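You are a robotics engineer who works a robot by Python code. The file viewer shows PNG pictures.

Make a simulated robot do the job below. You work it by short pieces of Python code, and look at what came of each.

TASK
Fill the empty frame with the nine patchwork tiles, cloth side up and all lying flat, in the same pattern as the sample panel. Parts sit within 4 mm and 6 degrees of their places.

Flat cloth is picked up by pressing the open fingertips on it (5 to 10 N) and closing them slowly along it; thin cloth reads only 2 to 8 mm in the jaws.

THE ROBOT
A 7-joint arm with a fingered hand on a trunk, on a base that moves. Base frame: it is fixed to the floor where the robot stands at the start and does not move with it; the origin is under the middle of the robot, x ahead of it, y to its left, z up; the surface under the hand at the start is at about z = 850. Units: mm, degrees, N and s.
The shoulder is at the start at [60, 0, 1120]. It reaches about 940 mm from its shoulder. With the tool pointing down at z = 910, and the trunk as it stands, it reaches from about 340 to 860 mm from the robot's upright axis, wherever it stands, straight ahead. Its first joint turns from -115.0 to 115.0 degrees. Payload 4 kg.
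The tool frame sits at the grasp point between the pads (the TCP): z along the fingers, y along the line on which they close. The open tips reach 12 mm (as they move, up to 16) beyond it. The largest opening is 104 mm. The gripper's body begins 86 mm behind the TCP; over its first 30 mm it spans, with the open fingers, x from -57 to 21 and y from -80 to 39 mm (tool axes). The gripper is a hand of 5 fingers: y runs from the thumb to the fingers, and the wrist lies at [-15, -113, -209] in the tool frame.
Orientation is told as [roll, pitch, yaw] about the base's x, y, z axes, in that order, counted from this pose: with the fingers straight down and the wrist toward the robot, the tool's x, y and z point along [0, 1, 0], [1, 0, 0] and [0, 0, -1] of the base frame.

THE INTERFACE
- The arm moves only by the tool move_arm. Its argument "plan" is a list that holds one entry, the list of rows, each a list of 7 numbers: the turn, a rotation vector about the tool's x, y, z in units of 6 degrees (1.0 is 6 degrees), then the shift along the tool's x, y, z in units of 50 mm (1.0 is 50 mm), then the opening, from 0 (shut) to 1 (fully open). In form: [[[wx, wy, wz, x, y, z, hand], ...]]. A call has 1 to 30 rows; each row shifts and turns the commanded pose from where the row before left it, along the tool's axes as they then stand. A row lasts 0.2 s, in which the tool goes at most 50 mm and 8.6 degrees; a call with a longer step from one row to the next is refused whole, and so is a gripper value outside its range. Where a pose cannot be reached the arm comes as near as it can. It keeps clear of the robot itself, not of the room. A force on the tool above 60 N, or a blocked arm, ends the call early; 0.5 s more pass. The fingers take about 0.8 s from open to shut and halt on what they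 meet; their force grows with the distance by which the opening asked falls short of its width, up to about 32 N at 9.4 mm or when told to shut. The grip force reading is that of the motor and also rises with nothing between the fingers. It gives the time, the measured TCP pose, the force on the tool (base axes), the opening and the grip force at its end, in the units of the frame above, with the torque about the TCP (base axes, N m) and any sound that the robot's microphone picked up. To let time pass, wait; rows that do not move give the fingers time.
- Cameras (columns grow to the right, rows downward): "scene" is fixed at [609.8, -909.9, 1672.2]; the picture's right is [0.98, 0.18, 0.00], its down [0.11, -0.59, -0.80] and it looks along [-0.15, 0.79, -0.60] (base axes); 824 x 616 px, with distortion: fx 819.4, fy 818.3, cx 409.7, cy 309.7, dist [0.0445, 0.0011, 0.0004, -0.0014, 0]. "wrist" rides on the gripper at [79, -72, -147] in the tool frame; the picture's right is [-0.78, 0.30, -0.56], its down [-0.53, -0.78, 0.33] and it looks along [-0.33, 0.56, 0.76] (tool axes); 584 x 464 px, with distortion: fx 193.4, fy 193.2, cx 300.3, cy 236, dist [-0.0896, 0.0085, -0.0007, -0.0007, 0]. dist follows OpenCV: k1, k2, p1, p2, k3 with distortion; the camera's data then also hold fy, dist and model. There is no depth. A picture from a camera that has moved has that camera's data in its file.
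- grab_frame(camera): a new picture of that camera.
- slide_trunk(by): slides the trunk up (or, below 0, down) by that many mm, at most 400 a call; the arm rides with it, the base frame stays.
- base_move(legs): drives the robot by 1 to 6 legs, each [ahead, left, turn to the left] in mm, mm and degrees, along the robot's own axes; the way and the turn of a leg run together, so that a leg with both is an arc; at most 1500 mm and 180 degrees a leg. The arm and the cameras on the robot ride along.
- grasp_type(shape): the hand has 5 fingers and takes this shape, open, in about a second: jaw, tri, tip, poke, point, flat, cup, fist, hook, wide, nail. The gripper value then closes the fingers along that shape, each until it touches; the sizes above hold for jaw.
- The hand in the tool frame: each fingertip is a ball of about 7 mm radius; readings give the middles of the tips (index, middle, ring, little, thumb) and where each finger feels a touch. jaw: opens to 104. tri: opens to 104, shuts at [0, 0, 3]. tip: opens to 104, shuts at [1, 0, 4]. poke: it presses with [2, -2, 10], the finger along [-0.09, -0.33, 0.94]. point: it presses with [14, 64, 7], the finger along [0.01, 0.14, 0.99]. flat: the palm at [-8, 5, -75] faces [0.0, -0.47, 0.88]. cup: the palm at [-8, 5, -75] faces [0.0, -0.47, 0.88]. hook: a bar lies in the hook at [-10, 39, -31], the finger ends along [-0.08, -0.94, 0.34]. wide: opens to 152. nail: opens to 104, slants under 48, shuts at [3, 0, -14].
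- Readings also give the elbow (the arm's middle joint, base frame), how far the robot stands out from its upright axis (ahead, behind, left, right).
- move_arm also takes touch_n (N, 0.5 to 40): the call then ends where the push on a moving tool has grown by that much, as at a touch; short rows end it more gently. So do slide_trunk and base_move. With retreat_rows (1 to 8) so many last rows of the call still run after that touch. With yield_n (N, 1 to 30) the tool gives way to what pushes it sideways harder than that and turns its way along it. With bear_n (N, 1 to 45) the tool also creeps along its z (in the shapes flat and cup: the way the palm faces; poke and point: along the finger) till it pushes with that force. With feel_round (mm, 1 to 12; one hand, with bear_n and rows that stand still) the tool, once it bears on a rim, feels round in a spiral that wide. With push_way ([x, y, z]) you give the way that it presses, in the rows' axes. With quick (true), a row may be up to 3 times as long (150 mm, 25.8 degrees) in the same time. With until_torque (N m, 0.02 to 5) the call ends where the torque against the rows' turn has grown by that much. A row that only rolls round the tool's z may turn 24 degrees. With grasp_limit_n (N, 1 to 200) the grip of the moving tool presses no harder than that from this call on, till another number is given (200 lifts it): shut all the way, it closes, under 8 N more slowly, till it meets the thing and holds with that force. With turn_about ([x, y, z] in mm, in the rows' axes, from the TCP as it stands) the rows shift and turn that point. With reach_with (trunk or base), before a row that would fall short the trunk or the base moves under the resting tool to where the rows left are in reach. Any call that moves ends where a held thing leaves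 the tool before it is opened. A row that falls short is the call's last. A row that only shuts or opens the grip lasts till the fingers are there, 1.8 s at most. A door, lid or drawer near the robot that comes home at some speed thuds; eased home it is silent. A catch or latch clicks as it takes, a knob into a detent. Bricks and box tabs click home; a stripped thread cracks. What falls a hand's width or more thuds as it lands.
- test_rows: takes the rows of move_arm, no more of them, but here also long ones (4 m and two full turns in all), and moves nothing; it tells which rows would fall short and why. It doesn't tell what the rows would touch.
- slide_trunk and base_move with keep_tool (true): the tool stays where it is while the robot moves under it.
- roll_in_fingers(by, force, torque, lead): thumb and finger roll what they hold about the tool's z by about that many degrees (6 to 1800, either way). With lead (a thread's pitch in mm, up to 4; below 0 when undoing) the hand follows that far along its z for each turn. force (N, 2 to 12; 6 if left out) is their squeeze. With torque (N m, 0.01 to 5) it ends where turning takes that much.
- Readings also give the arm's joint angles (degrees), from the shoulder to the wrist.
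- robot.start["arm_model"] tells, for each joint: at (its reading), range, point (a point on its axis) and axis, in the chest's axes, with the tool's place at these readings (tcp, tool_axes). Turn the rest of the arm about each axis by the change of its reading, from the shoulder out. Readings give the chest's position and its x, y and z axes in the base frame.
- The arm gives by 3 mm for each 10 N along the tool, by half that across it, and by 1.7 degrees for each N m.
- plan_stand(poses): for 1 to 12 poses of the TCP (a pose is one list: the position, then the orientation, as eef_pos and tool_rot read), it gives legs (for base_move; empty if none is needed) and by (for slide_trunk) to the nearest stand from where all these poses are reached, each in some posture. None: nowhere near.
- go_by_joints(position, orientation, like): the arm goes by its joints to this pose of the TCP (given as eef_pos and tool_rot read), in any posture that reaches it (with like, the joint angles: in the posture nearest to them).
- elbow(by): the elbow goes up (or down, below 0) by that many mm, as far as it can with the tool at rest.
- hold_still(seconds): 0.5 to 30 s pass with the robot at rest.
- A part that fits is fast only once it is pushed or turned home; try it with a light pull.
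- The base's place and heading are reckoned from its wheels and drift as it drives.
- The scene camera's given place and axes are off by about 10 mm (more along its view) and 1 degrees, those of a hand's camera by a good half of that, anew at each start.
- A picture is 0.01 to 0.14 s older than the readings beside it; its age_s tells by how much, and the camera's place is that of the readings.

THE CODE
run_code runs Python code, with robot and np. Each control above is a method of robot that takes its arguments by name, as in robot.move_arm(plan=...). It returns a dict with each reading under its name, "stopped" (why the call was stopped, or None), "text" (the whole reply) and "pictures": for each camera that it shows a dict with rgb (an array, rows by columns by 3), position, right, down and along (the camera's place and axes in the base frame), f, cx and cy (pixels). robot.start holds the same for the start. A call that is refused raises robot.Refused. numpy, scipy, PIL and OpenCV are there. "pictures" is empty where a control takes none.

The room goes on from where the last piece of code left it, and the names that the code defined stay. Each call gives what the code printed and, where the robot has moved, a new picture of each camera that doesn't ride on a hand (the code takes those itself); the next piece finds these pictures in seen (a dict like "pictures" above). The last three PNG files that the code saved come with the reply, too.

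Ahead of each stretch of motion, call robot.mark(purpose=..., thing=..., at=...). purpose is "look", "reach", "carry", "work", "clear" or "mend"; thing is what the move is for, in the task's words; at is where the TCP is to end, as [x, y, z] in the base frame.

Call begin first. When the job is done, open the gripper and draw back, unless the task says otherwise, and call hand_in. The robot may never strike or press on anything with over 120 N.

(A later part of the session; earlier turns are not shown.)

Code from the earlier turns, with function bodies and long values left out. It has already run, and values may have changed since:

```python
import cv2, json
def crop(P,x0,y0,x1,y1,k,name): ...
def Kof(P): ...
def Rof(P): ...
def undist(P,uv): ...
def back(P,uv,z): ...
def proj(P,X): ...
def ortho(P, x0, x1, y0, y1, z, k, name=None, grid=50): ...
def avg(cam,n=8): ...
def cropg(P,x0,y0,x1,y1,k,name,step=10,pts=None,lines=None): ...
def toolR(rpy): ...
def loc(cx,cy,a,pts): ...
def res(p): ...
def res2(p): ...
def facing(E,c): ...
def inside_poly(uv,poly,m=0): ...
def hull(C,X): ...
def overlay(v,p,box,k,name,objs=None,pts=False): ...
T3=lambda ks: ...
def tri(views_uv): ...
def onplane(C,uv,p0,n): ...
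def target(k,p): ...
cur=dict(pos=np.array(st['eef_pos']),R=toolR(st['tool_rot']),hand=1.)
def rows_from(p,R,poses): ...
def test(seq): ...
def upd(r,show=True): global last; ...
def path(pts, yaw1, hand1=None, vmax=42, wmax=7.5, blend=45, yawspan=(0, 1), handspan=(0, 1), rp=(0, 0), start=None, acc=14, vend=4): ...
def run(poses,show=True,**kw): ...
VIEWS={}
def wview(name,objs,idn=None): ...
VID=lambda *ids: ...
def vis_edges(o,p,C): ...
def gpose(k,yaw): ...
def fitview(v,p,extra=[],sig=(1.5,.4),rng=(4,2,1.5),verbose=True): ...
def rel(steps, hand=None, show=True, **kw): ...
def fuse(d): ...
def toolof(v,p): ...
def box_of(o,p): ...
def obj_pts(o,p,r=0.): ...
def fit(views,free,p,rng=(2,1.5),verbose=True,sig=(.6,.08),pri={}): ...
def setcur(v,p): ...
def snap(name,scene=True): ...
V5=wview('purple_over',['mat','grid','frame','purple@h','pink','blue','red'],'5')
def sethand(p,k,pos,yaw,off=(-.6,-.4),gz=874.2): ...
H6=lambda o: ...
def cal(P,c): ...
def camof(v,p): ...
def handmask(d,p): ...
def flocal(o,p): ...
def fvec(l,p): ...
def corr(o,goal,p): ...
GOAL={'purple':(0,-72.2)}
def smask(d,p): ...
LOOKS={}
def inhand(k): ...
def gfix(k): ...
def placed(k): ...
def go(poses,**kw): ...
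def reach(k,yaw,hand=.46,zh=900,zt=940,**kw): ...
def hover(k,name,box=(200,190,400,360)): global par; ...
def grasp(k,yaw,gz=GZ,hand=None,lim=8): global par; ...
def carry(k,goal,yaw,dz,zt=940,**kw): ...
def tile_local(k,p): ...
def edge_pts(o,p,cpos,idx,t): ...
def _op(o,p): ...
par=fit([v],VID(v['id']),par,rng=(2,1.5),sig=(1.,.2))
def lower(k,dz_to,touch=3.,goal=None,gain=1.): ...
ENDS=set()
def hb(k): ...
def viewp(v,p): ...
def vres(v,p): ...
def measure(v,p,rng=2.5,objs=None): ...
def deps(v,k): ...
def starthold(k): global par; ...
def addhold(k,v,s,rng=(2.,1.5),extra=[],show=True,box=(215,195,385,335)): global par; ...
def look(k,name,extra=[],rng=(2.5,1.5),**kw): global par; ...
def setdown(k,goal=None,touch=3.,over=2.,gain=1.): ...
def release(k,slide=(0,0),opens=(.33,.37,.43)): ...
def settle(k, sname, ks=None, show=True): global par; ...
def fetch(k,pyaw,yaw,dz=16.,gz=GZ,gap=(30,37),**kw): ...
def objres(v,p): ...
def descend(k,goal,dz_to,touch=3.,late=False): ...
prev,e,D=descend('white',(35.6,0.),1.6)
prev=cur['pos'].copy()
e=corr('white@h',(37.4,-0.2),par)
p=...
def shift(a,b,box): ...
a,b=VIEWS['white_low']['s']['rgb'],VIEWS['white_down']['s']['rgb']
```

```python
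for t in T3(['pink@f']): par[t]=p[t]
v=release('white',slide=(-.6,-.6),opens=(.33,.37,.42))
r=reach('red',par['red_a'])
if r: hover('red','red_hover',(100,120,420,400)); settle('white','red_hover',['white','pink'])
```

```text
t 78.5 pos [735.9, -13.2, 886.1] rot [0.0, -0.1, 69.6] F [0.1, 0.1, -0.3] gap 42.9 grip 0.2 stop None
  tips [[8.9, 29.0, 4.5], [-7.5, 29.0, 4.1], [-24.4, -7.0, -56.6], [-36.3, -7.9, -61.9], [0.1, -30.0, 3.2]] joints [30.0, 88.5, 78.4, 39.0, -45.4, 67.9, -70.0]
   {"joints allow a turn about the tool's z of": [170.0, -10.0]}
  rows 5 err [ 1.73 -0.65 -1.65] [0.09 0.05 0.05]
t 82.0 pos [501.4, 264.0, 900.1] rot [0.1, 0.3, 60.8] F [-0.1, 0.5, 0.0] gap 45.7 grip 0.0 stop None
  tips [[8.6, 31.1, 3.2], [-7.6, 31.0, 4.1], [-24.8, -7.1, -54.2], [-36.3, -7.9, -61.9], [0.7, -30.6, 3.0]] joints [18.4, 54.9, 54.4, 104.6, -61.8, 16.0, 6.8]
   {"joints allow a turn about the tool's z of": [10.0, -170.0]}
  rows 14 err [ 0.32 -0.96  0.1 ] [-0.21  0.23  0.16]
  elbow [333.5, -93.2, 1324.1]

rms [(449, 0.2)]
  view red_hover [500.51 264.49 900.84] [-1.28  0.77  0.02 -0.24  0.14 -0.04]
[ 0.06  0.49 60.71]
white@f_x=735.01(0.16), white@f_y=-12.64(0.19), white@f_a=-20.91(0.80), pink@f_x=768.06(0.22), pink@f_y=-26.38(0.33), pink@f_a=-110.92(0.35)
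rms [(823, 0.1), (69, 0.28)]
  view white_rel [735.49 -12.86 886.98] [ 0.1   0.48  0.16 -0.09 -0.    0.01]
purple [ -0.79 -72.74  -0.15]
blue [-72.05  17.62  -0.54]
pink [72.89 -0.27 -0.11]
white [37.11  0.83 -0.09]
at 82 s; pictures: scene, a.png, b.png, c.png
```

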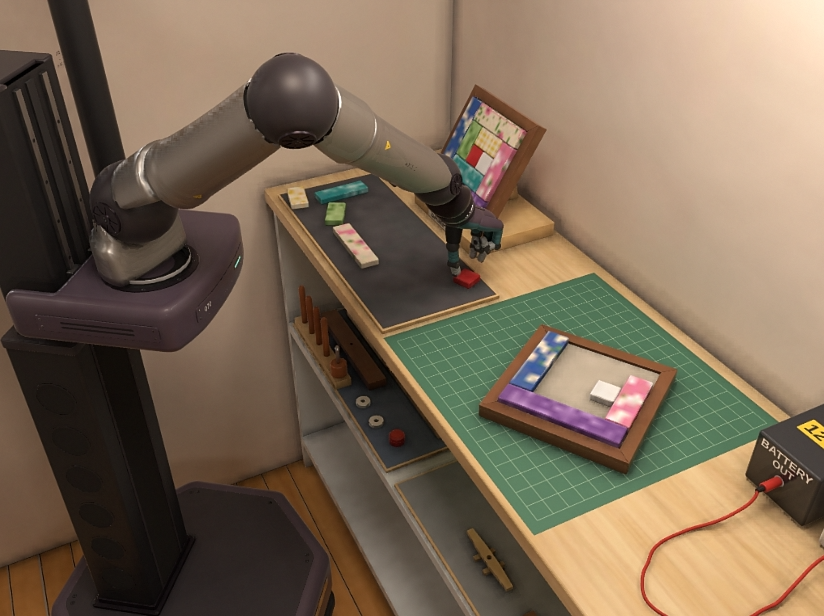

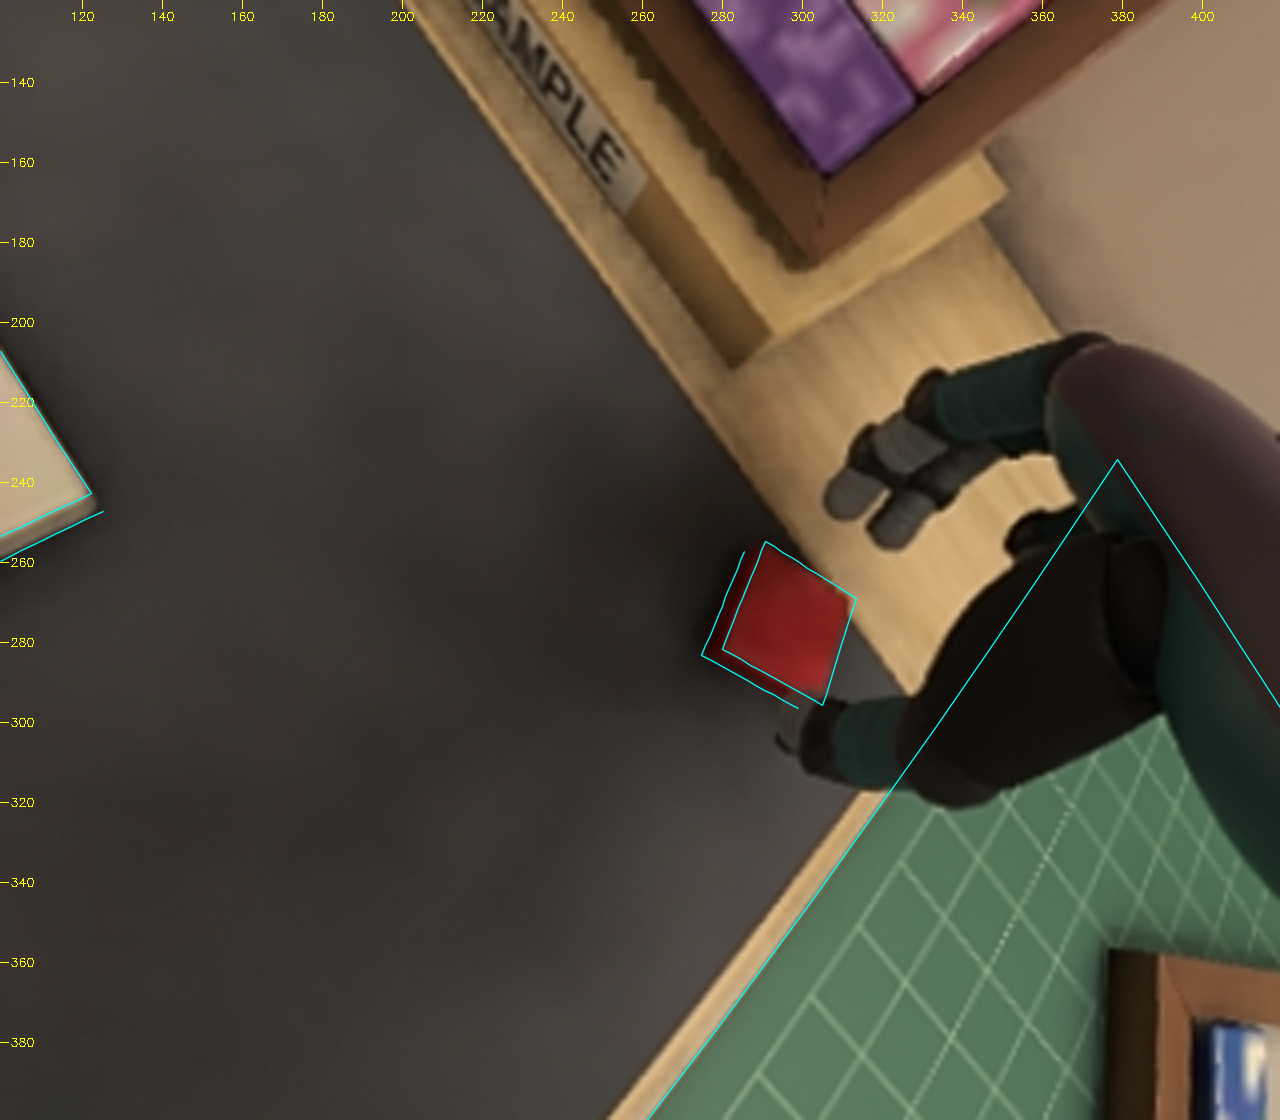

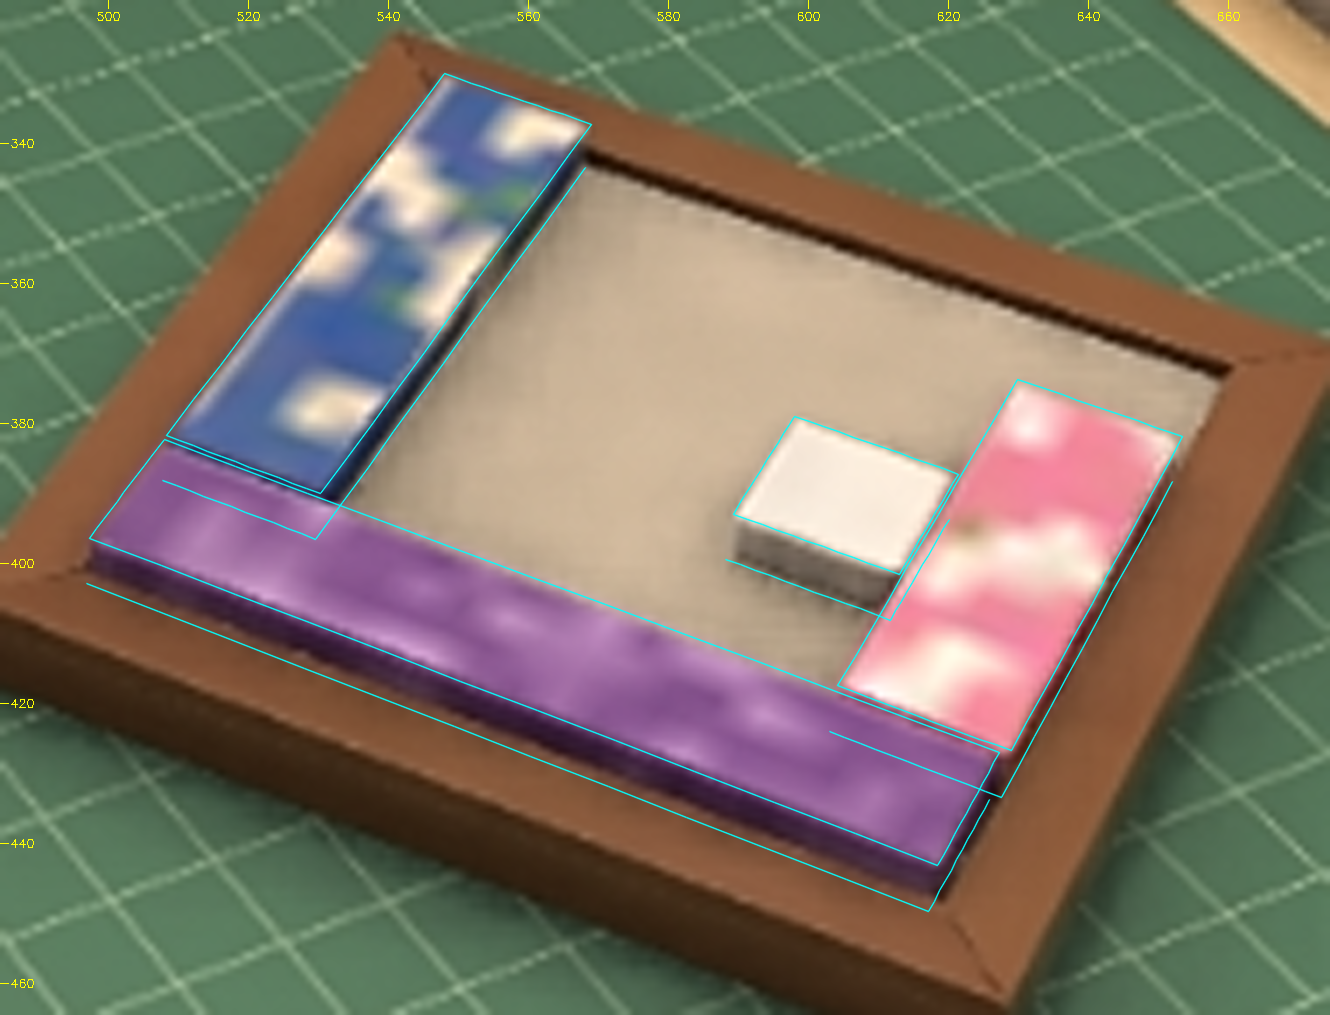

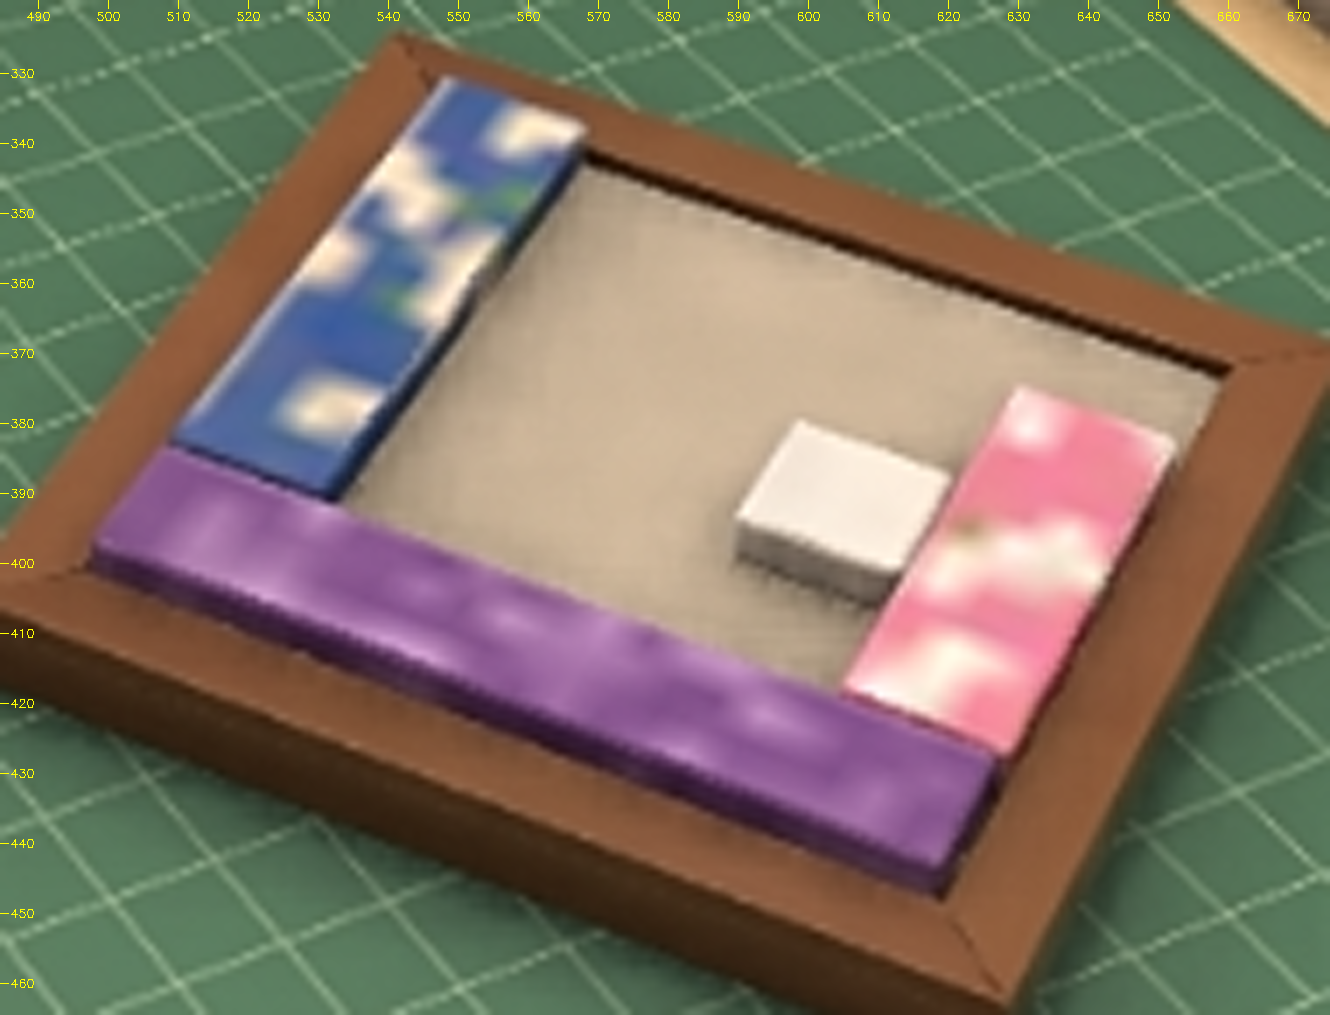

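```python
GOAL['red']=(-0.2,0.)
r=fetch('red',par['red_a'],par['fa']+90,gz=874.)
if r: look('red','red_over',box=(235,195,395,335))
```

```text
t 85.8 pos [501.9, 265.6, 873.0] rot [0.1, -0.3, 60.7] F [0.6, 0.7, 0.0] gap 32.1 grip 8.2 stop None
  tips [[8.1, 22.1, 3.7], [-8.6, 23.2, 3.5], [-25.3, -5.2, -65.1], [-37.4, -5.8, -71.3], [0.1, -23.7, 3.0]] joints [14.6, 55.9, 48.2, 104.4, -64.4, 10.3, 9.6]
   {'mean force': [-0.04, 0.01, -0.04], 'touch': [[7.9, 16.7, 3.6], [-7.9, 17.4, 4.1], None, None, [0.5, -18.8, 3.1]], "joints allow a turn about the tool's z of": [0.0, -170.0]}
  rows 7 err [ 0.82  0.64 -1.  ] [ 0.31 -0.06  0.06]

rms [(301, 0.17)]
  view red_grip [501.1  266.42 873.68] [-0.72  1.03  0.63 -0.17  0.02  0.04]
in hand (expected) [-1.29 -0.6   7.24]
in hand from tray [-1.29 -1.45  7.24] [0.16 0.03 0.17]
t 89.7 pos [699.6, -1.9, 899.6] rot [0.1, -0.1, 69.0] F [-0.3, 0.2, -0.1] gap 31.0 grip 8.5 stop None
  tips [[9.1, 21.7, 4.1], [-9.2, 22.8, 3.8], [-25.0, -4.6, -66.1], [-37.4, -5.8, -71.3], [-0.8, -24.5, 3.3]] joints [37.5, 85.4, 78.4, 55.2, -46.9, 62.6, -62.5]
   {'touch': [[9.2, 17.3, 3.1], [-8.9, 18.1, 4.5], None, None, [-0.4, -18.3, 3.0]], "joints allow a turn about the tool's z of": [190.0, -40.0]}
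  rows 15 err [ 0.68 -2.95 -2.1 ] [ 0.13  0.06 -0.19]
  elbow [336.3, -213.8, 1152.7]
hred0=-1.97(0.21), hred1=-0.87(0.28), hred2=6.98(0.32), hred3=0.51(0.81), hred4=-0.33(0.37), hred5=-0.11(0.49), hred6=0.24(0.23)
rms [(35, 0.13), (825, 0.12), (3, 0.12)]
  view red_over [698.31  -1.46 900.39] [-0.73  0.17  0.3  -0.04 -0.1   0.05]
dz 15.24 local [ 0.8  -2.62 -0.06] tilt -0.31 -0.33
at 90 s; pictures: scene, a.png, b.png
```

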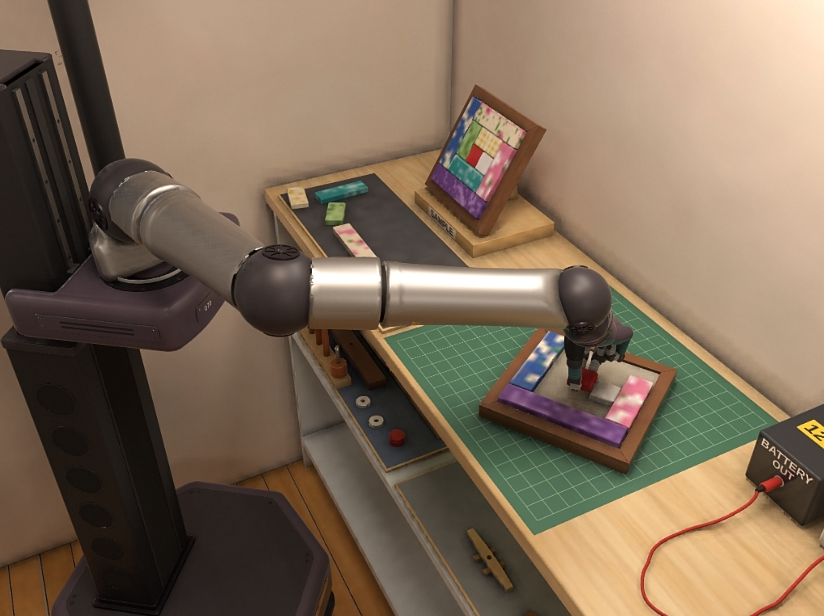

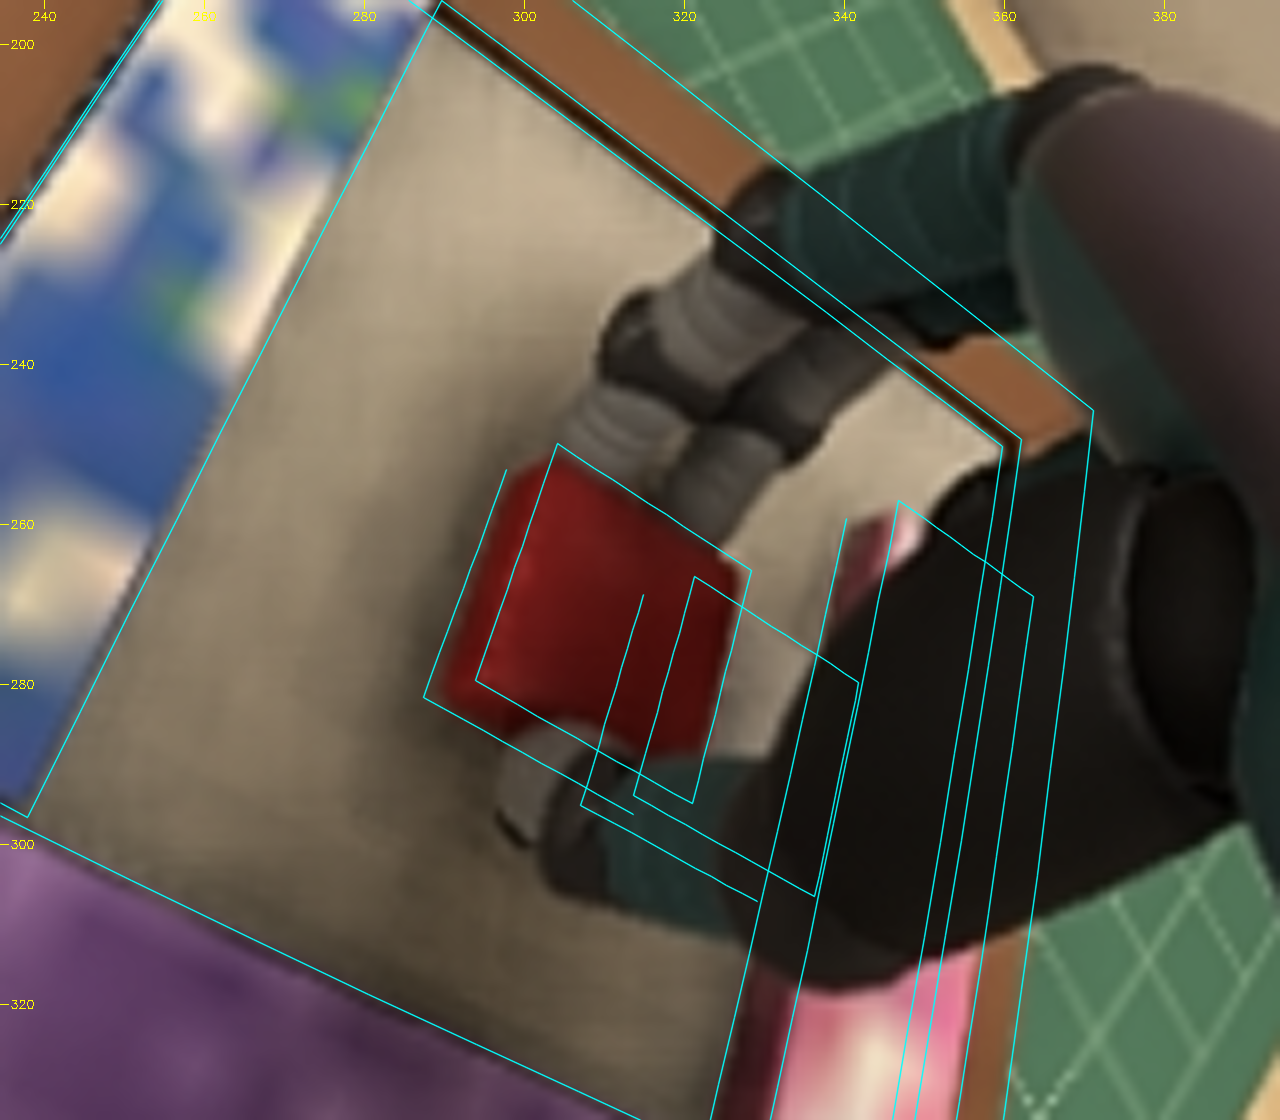

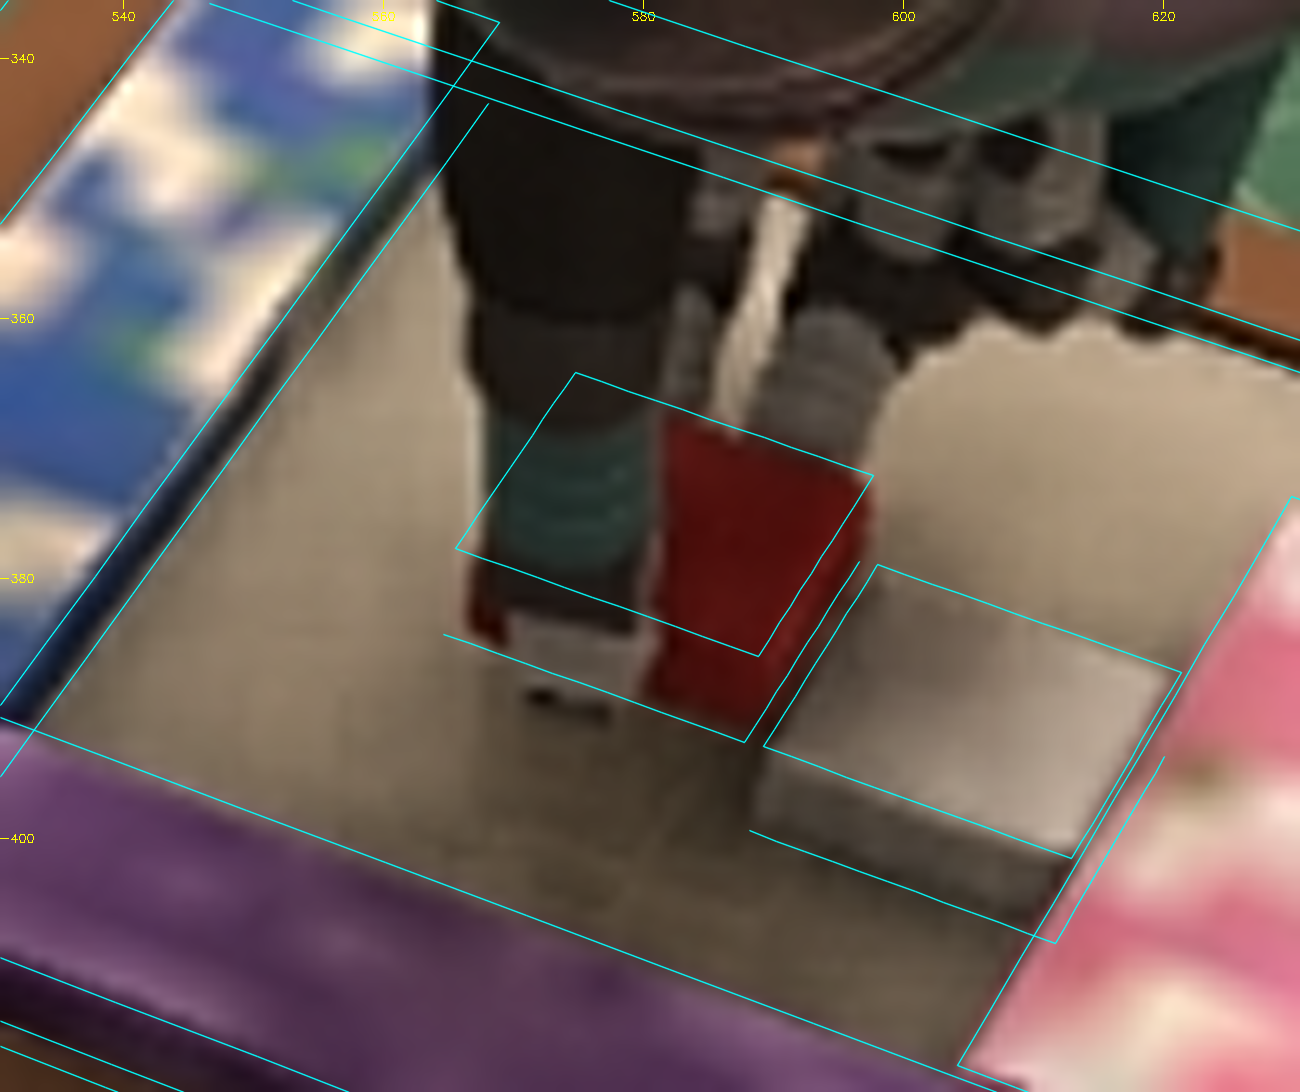

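```python
prev,e,D=descend('red',(0.,-.3),1.8)
look('red','red_low',box=(235,195,395,335)); print('moved',cur['pos']-prev,'asked',e,D)
```

```text
red@h local [ 0.8  -2.62 -0.06] error to fix [-0.8   2.32  0.06]
t 91.2 pos [699.0, 4.1, 887.7] rot [0.1, -0.1, 69.0] F [0.1, -0.3, -0.1] gap 31.0 grip 7.6 stop None
  tips [[9.1, 21.7, 4.1], [-9.2, 22.8, 3.8], [-25.0, -4.6, -66.1], [-37.4, -5.8, -71.3], [-0.8, -24.5, 3.3]] joints [37.2, 86.3, 77.7, 55.3, -47.0, 61.3, -62.7]
   {'touch': [[9.1, 17.2, 4.4], [-9.0, 17.9, 3.7], None, None, [-0.8, -17.9, 3.4]], "joints allow a turn about the tool's z of": [190.0, -40.0]}
  rows 5 err [0.62 3.11 0.76] [-0.06  0.13 -0.08]
hred0=-2.04(0.20), hred1=-0.85(0.26), hred2=7.03(0.31), hred3=0.57(0.77), hred4=-0.33(0.36), hred5=-0.20(0.46), hred6=0.22(0.23)
rms [(35, 0.16), (824, 0.12), (3, 0.12), (808, 0.1), (4, 0.2)]
  view red_low [698.18   2.61 887.95] [-0.9  -0.09  0.08 -0.01  0.03  0.03]
dz 2.76 local [-0.7   1.16  0.02] tilt -0.37 -0.31
moved [ -0.13   4.08 -12.44] asked [0.08 2.45 0.06] 13.443766318445523
at 91 s; pictures: scene, a.png, b.png
```

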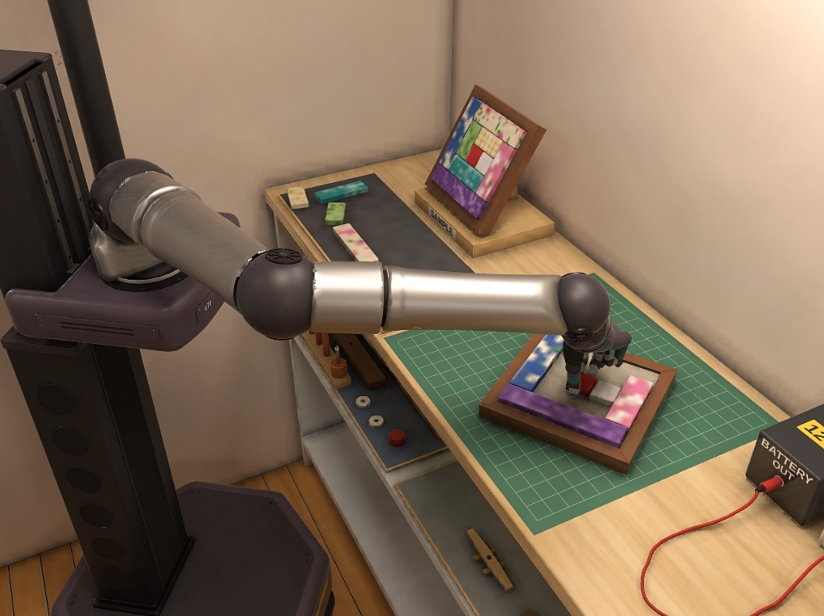

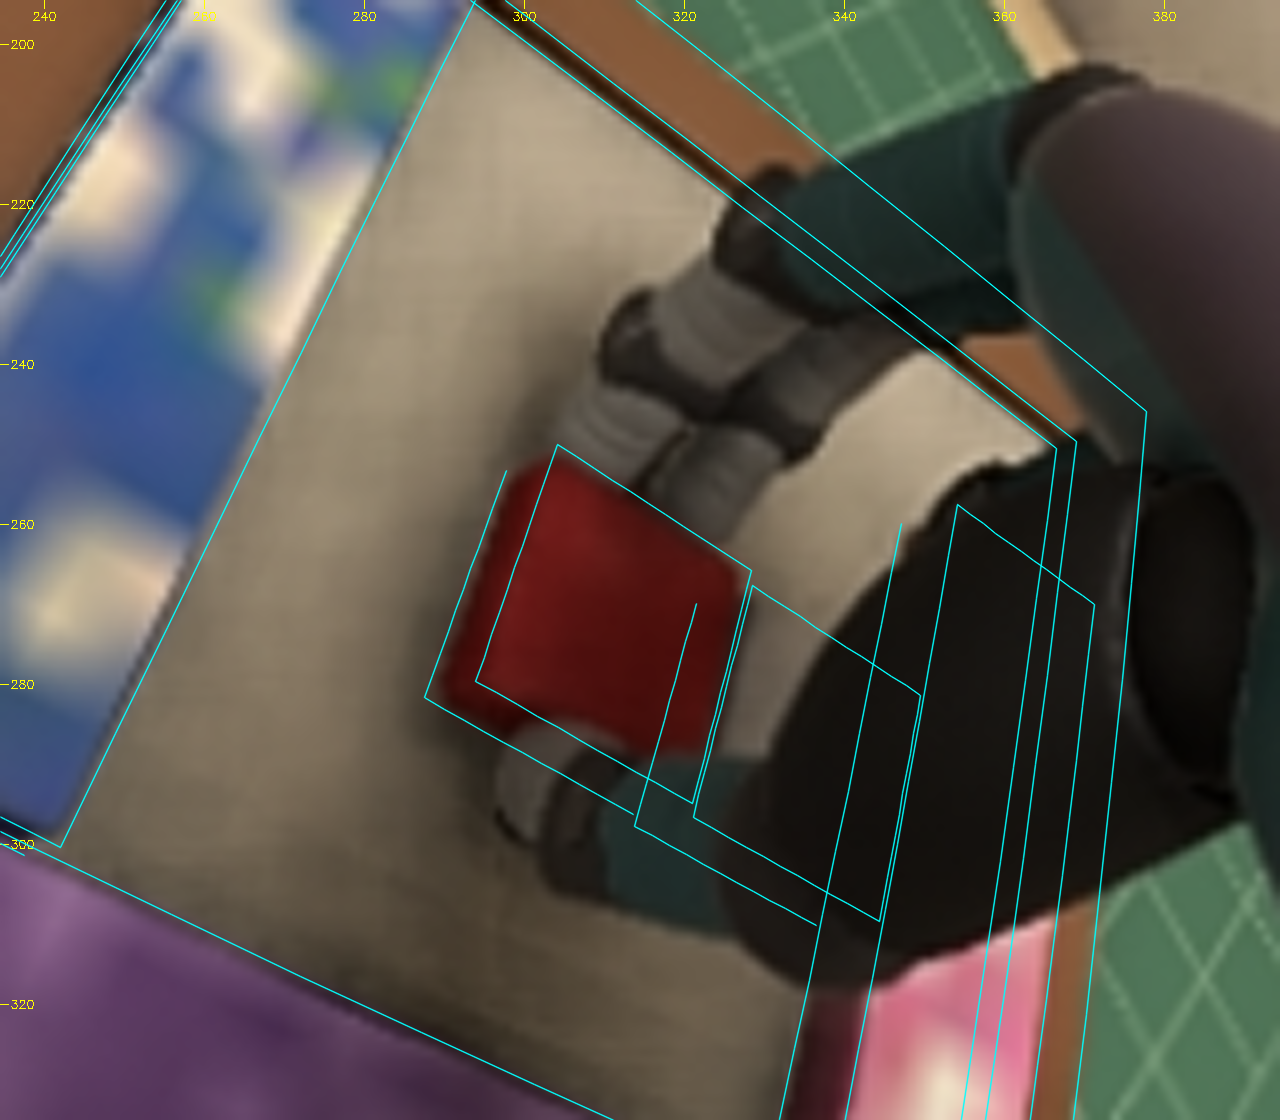

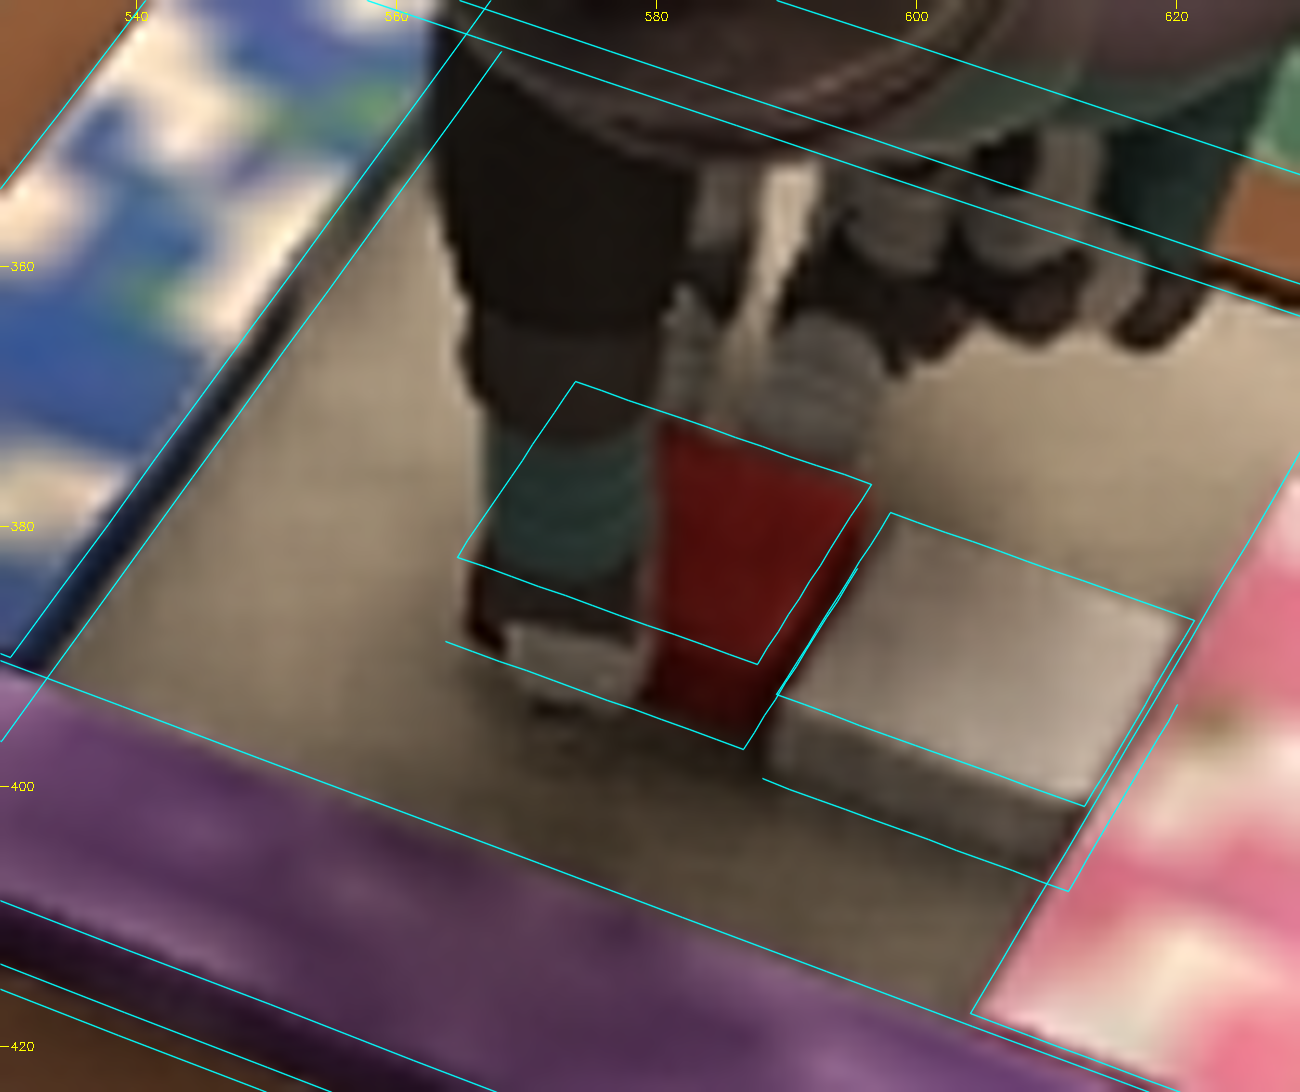

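```python
prev,e,D=descend('red',(1.4,0.1),.6)
look('red','red_down',box=(235,195,395,335)); print('moved',cur['pos']-prev,'asked',e,D)
```

```text
red@h local [-0.7   1.16  0.02] error to fix [ 2.1  -1.06 -0.02]
t 92.2 pos [699.6, 0.5, 885.7] rot [0.1, -0.1, 69.0] F [-0.9, 0.4, -0.5] gap 30.9 grip 7.4 stop None
  tips [[9.1, 21.7, 4.1], [-9.4, 22.2, 4.2], [-25.0, -4.6, -66.1], [-37.4, -5.8, -71.3], [0.4, -23.5, 2.9]] joints [37.0, 86.6, 77.6, 54.6, -47.0, 61.5, -63.3]
   {'touch': [[9.2, 17.2, 4.2], [-8.8, 17.1, 3.4], None, None, [0.2, -18.0, 3.0]], "joints allow a turn about the tool's z of": [190.0, -40.0]}
  rows 3 err [-0.17 -0.37 -0.09] [-0.07  0.11  0.01]
hred0=-2.05(0.19), hred1=-0.86(0.25), hred2=7.09(0.30), hred3=0.49(0.75), hred4=-0.35(0.35), hred5=-0.13(0.45), hred6=0.24(0.22)
rms [(35, 0.16), (824, 0.12), (3, 0.09), (807, 0.1), (4, 0.2), (811, 0.11), (4, 0.31)]
  view red_down [699.62   0.63 885.38] [-0.31  0.38 -0.16 -0.04 -0.03  0.03]
dz 0.13 local [ 1.36 -0.18 -0.01] tilt -0.28 -0.32
moved [ 1.44 -1.98 -2.57] asked [ 1.59 -1.74 -0.02] 2.1562453167259945
at 92 s; pictures: scene, a.png, b.png
```

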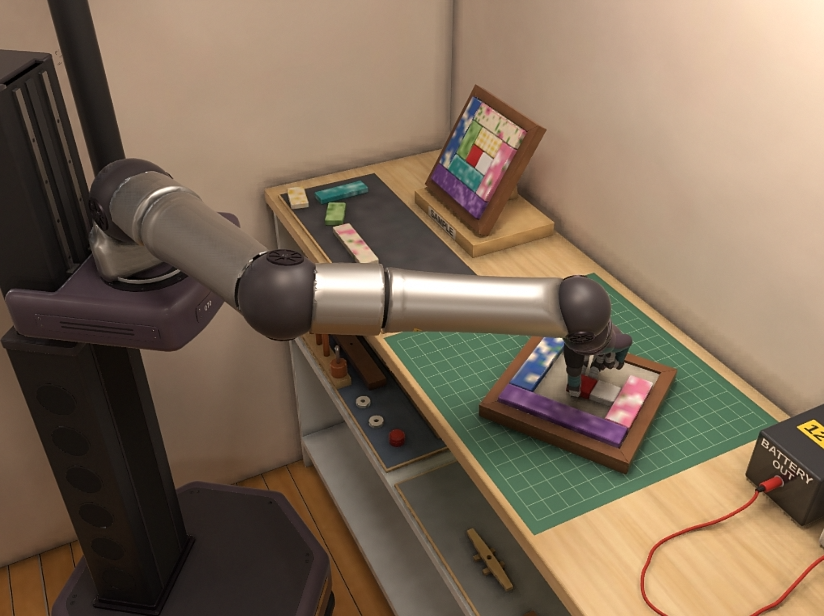

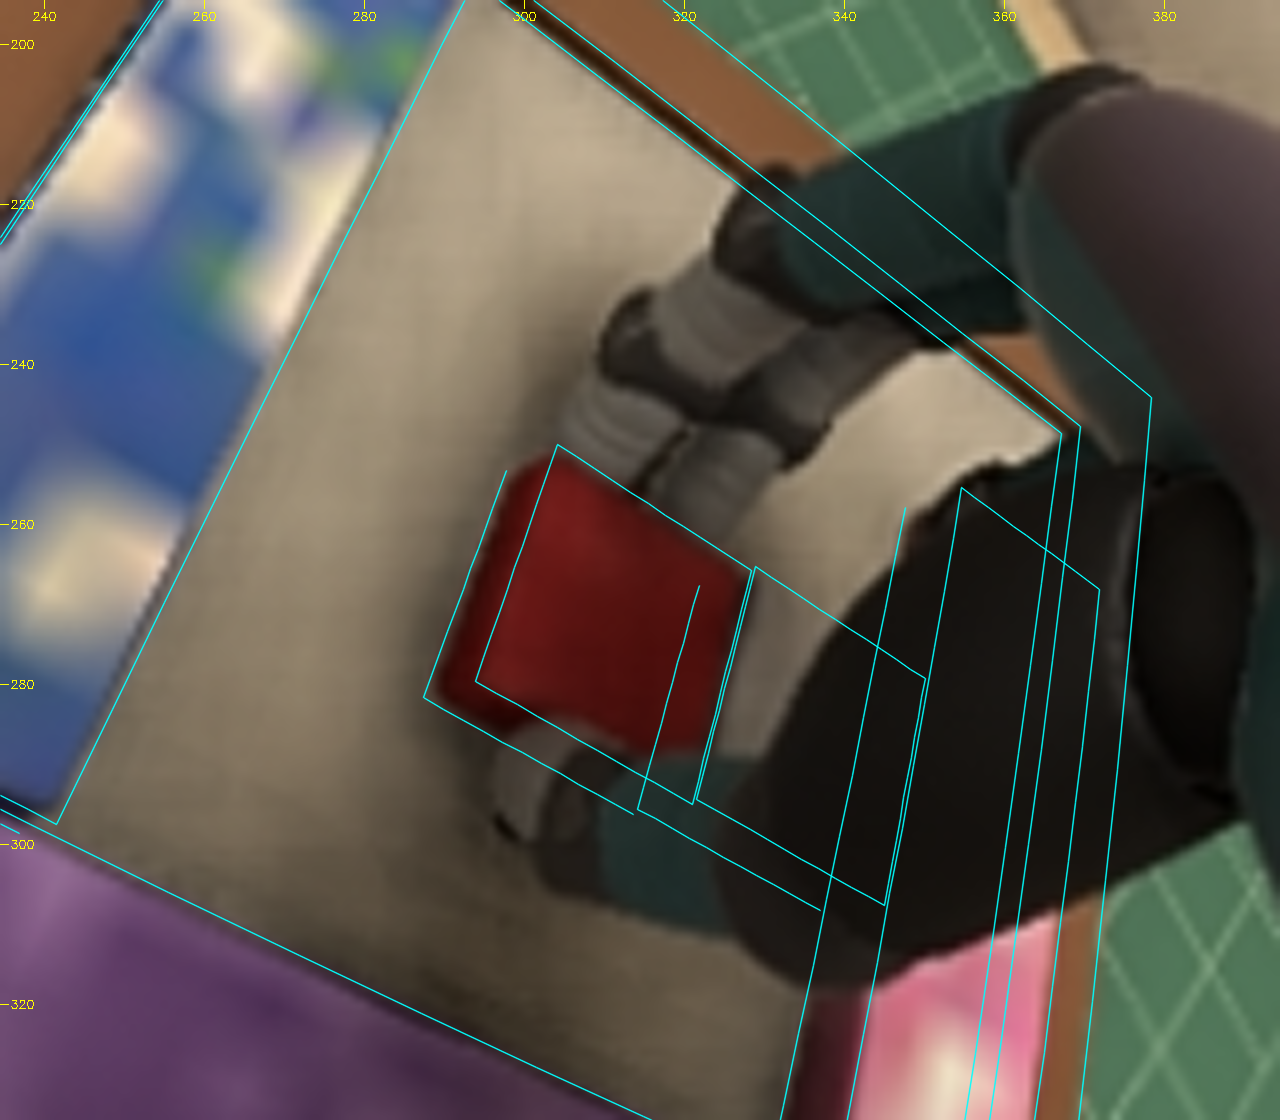

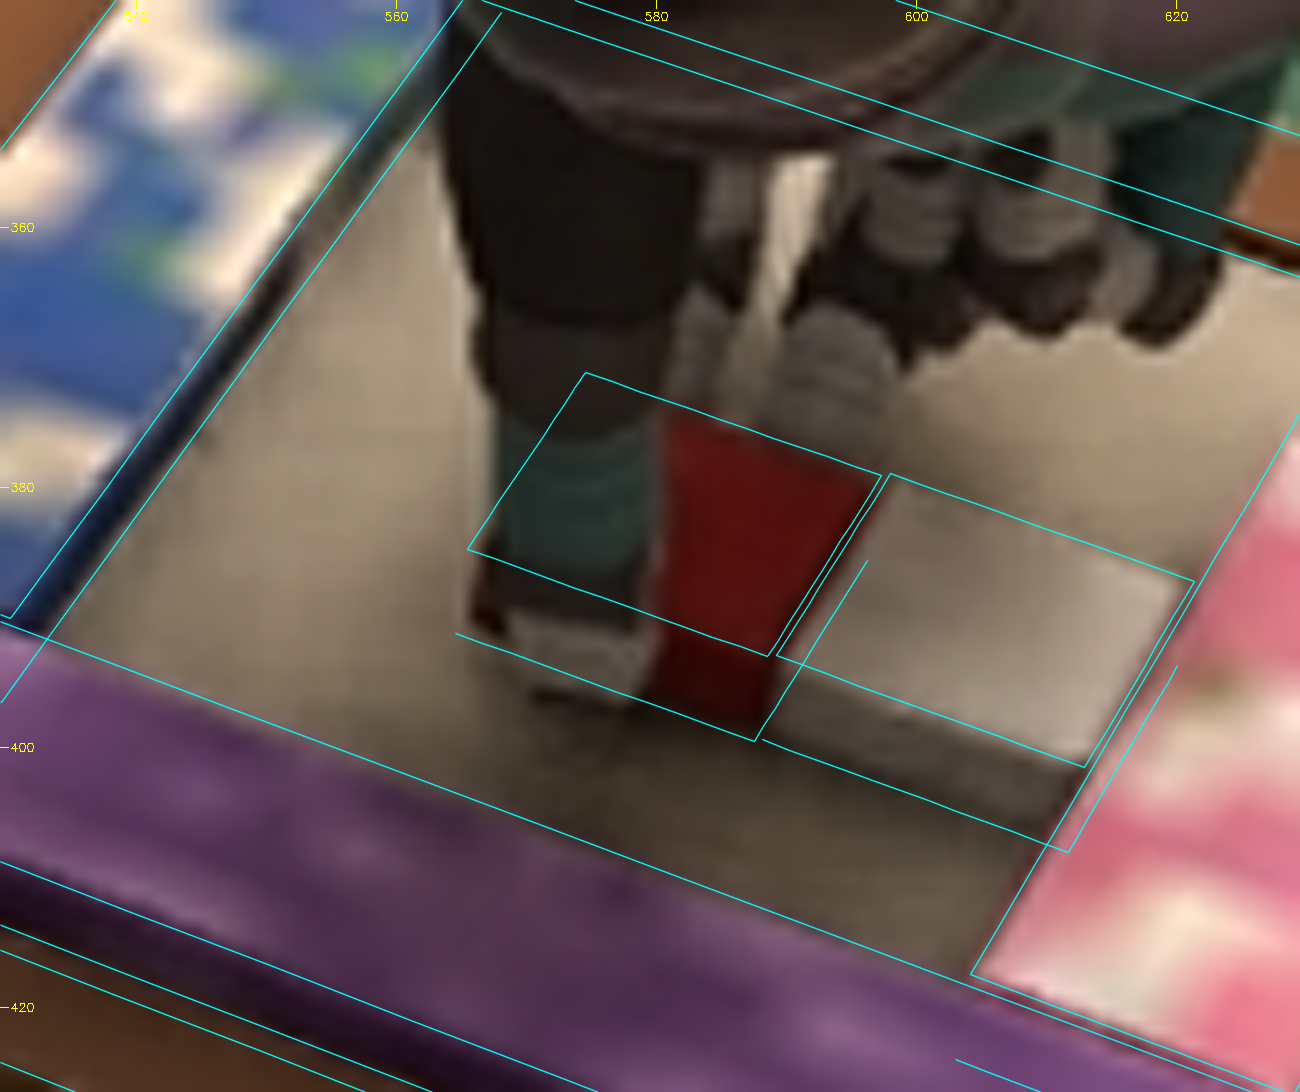

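```python
v=release('red',opens=(.33,.37,.42))
ENDS.add('green')
r=reach('green',par['green_a']+180,hand=.765)
if r: hover('green','green_hover',(180,150,420,400)); settle('red','green_hover',['red','white'])
```

```text
t 93.8 pos [699.5, -0.2, 886.5] rot [0.1, -0.1, 69.0] F [-0.8, -0.7, -0.2] gap 43.5 grip 0.1 stop None
  tips [[9.6, 28.5, 2.7], [-8.9, 29.2, 3.4], [-24.9, -7.6, -57.1], [-37.1, -6.7, -63.1], [0.1, -30.4, 2.3]] joints [37.1, 86.5, 77.6, 54.7, -46.9, 61.6, -63.2]
   {"joints allow a turn about the tool's z of": [190.0, -40.0]}
  rows 3 err [-0.12 -0.83  0.32] [-0.08  0.1  -0.05]
t 98.9 pos [215.9, 447.7, 897.5] rot [0.3, 0.5, 98.8] F [-0.1, -0.5, -0.2] gap 79.8 grip 0.0 stop None
  tips [[8.7, 46.3, 3.4], [-8.7, 45.5, 3.9], [-25.3, -6.9, -56.1], [-35.7, -7.7, -61.9], [-0.7, -47.3, 3.4]] joints [-21.4, 48.3, 49.6, 113.0, -67.7, 8.7, 17.6]
   {"joints allow a turn about the tool's z of": [0.0, -180.0]}
  rows 21 err [-1.55  0.29 -2.5 ] [-0.54  0.22  0.04]
  elbow [303.3, 94.9, 1353.3]

rms [(314, 0.14)]
  view green_hover [216.62 446.72 897.52] [-0.07 -0.46 -0.34  0.04  0.02  0.07]
[ 0.26  0.38 98.88]
red@f_x=701.04(0.20), red@f_y=-0.97(0.17), red@f_a=-19.83(0.84), white@f_x=735.16(0.30), white@f_y=-12.76(0.30), white@f_a=-20.79(1.46)
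rms [(815, 0.1), (65, 0.14)]
  view red_rel [699.45   0.22 886.67] [-0.5   0.38 -0.27 -0.12 -0.06  0.04]
purple [ -0.79 -72.74  -0.15]
blue [-72.05  17.62  -0.54]
pink [72.89 -0.27 -0.11]
white [37.29  0.77  0.02]
red [ 1.22 -0.33  0.99]
at 99 s; pictures: scene, a.png, b.png, c.png
```

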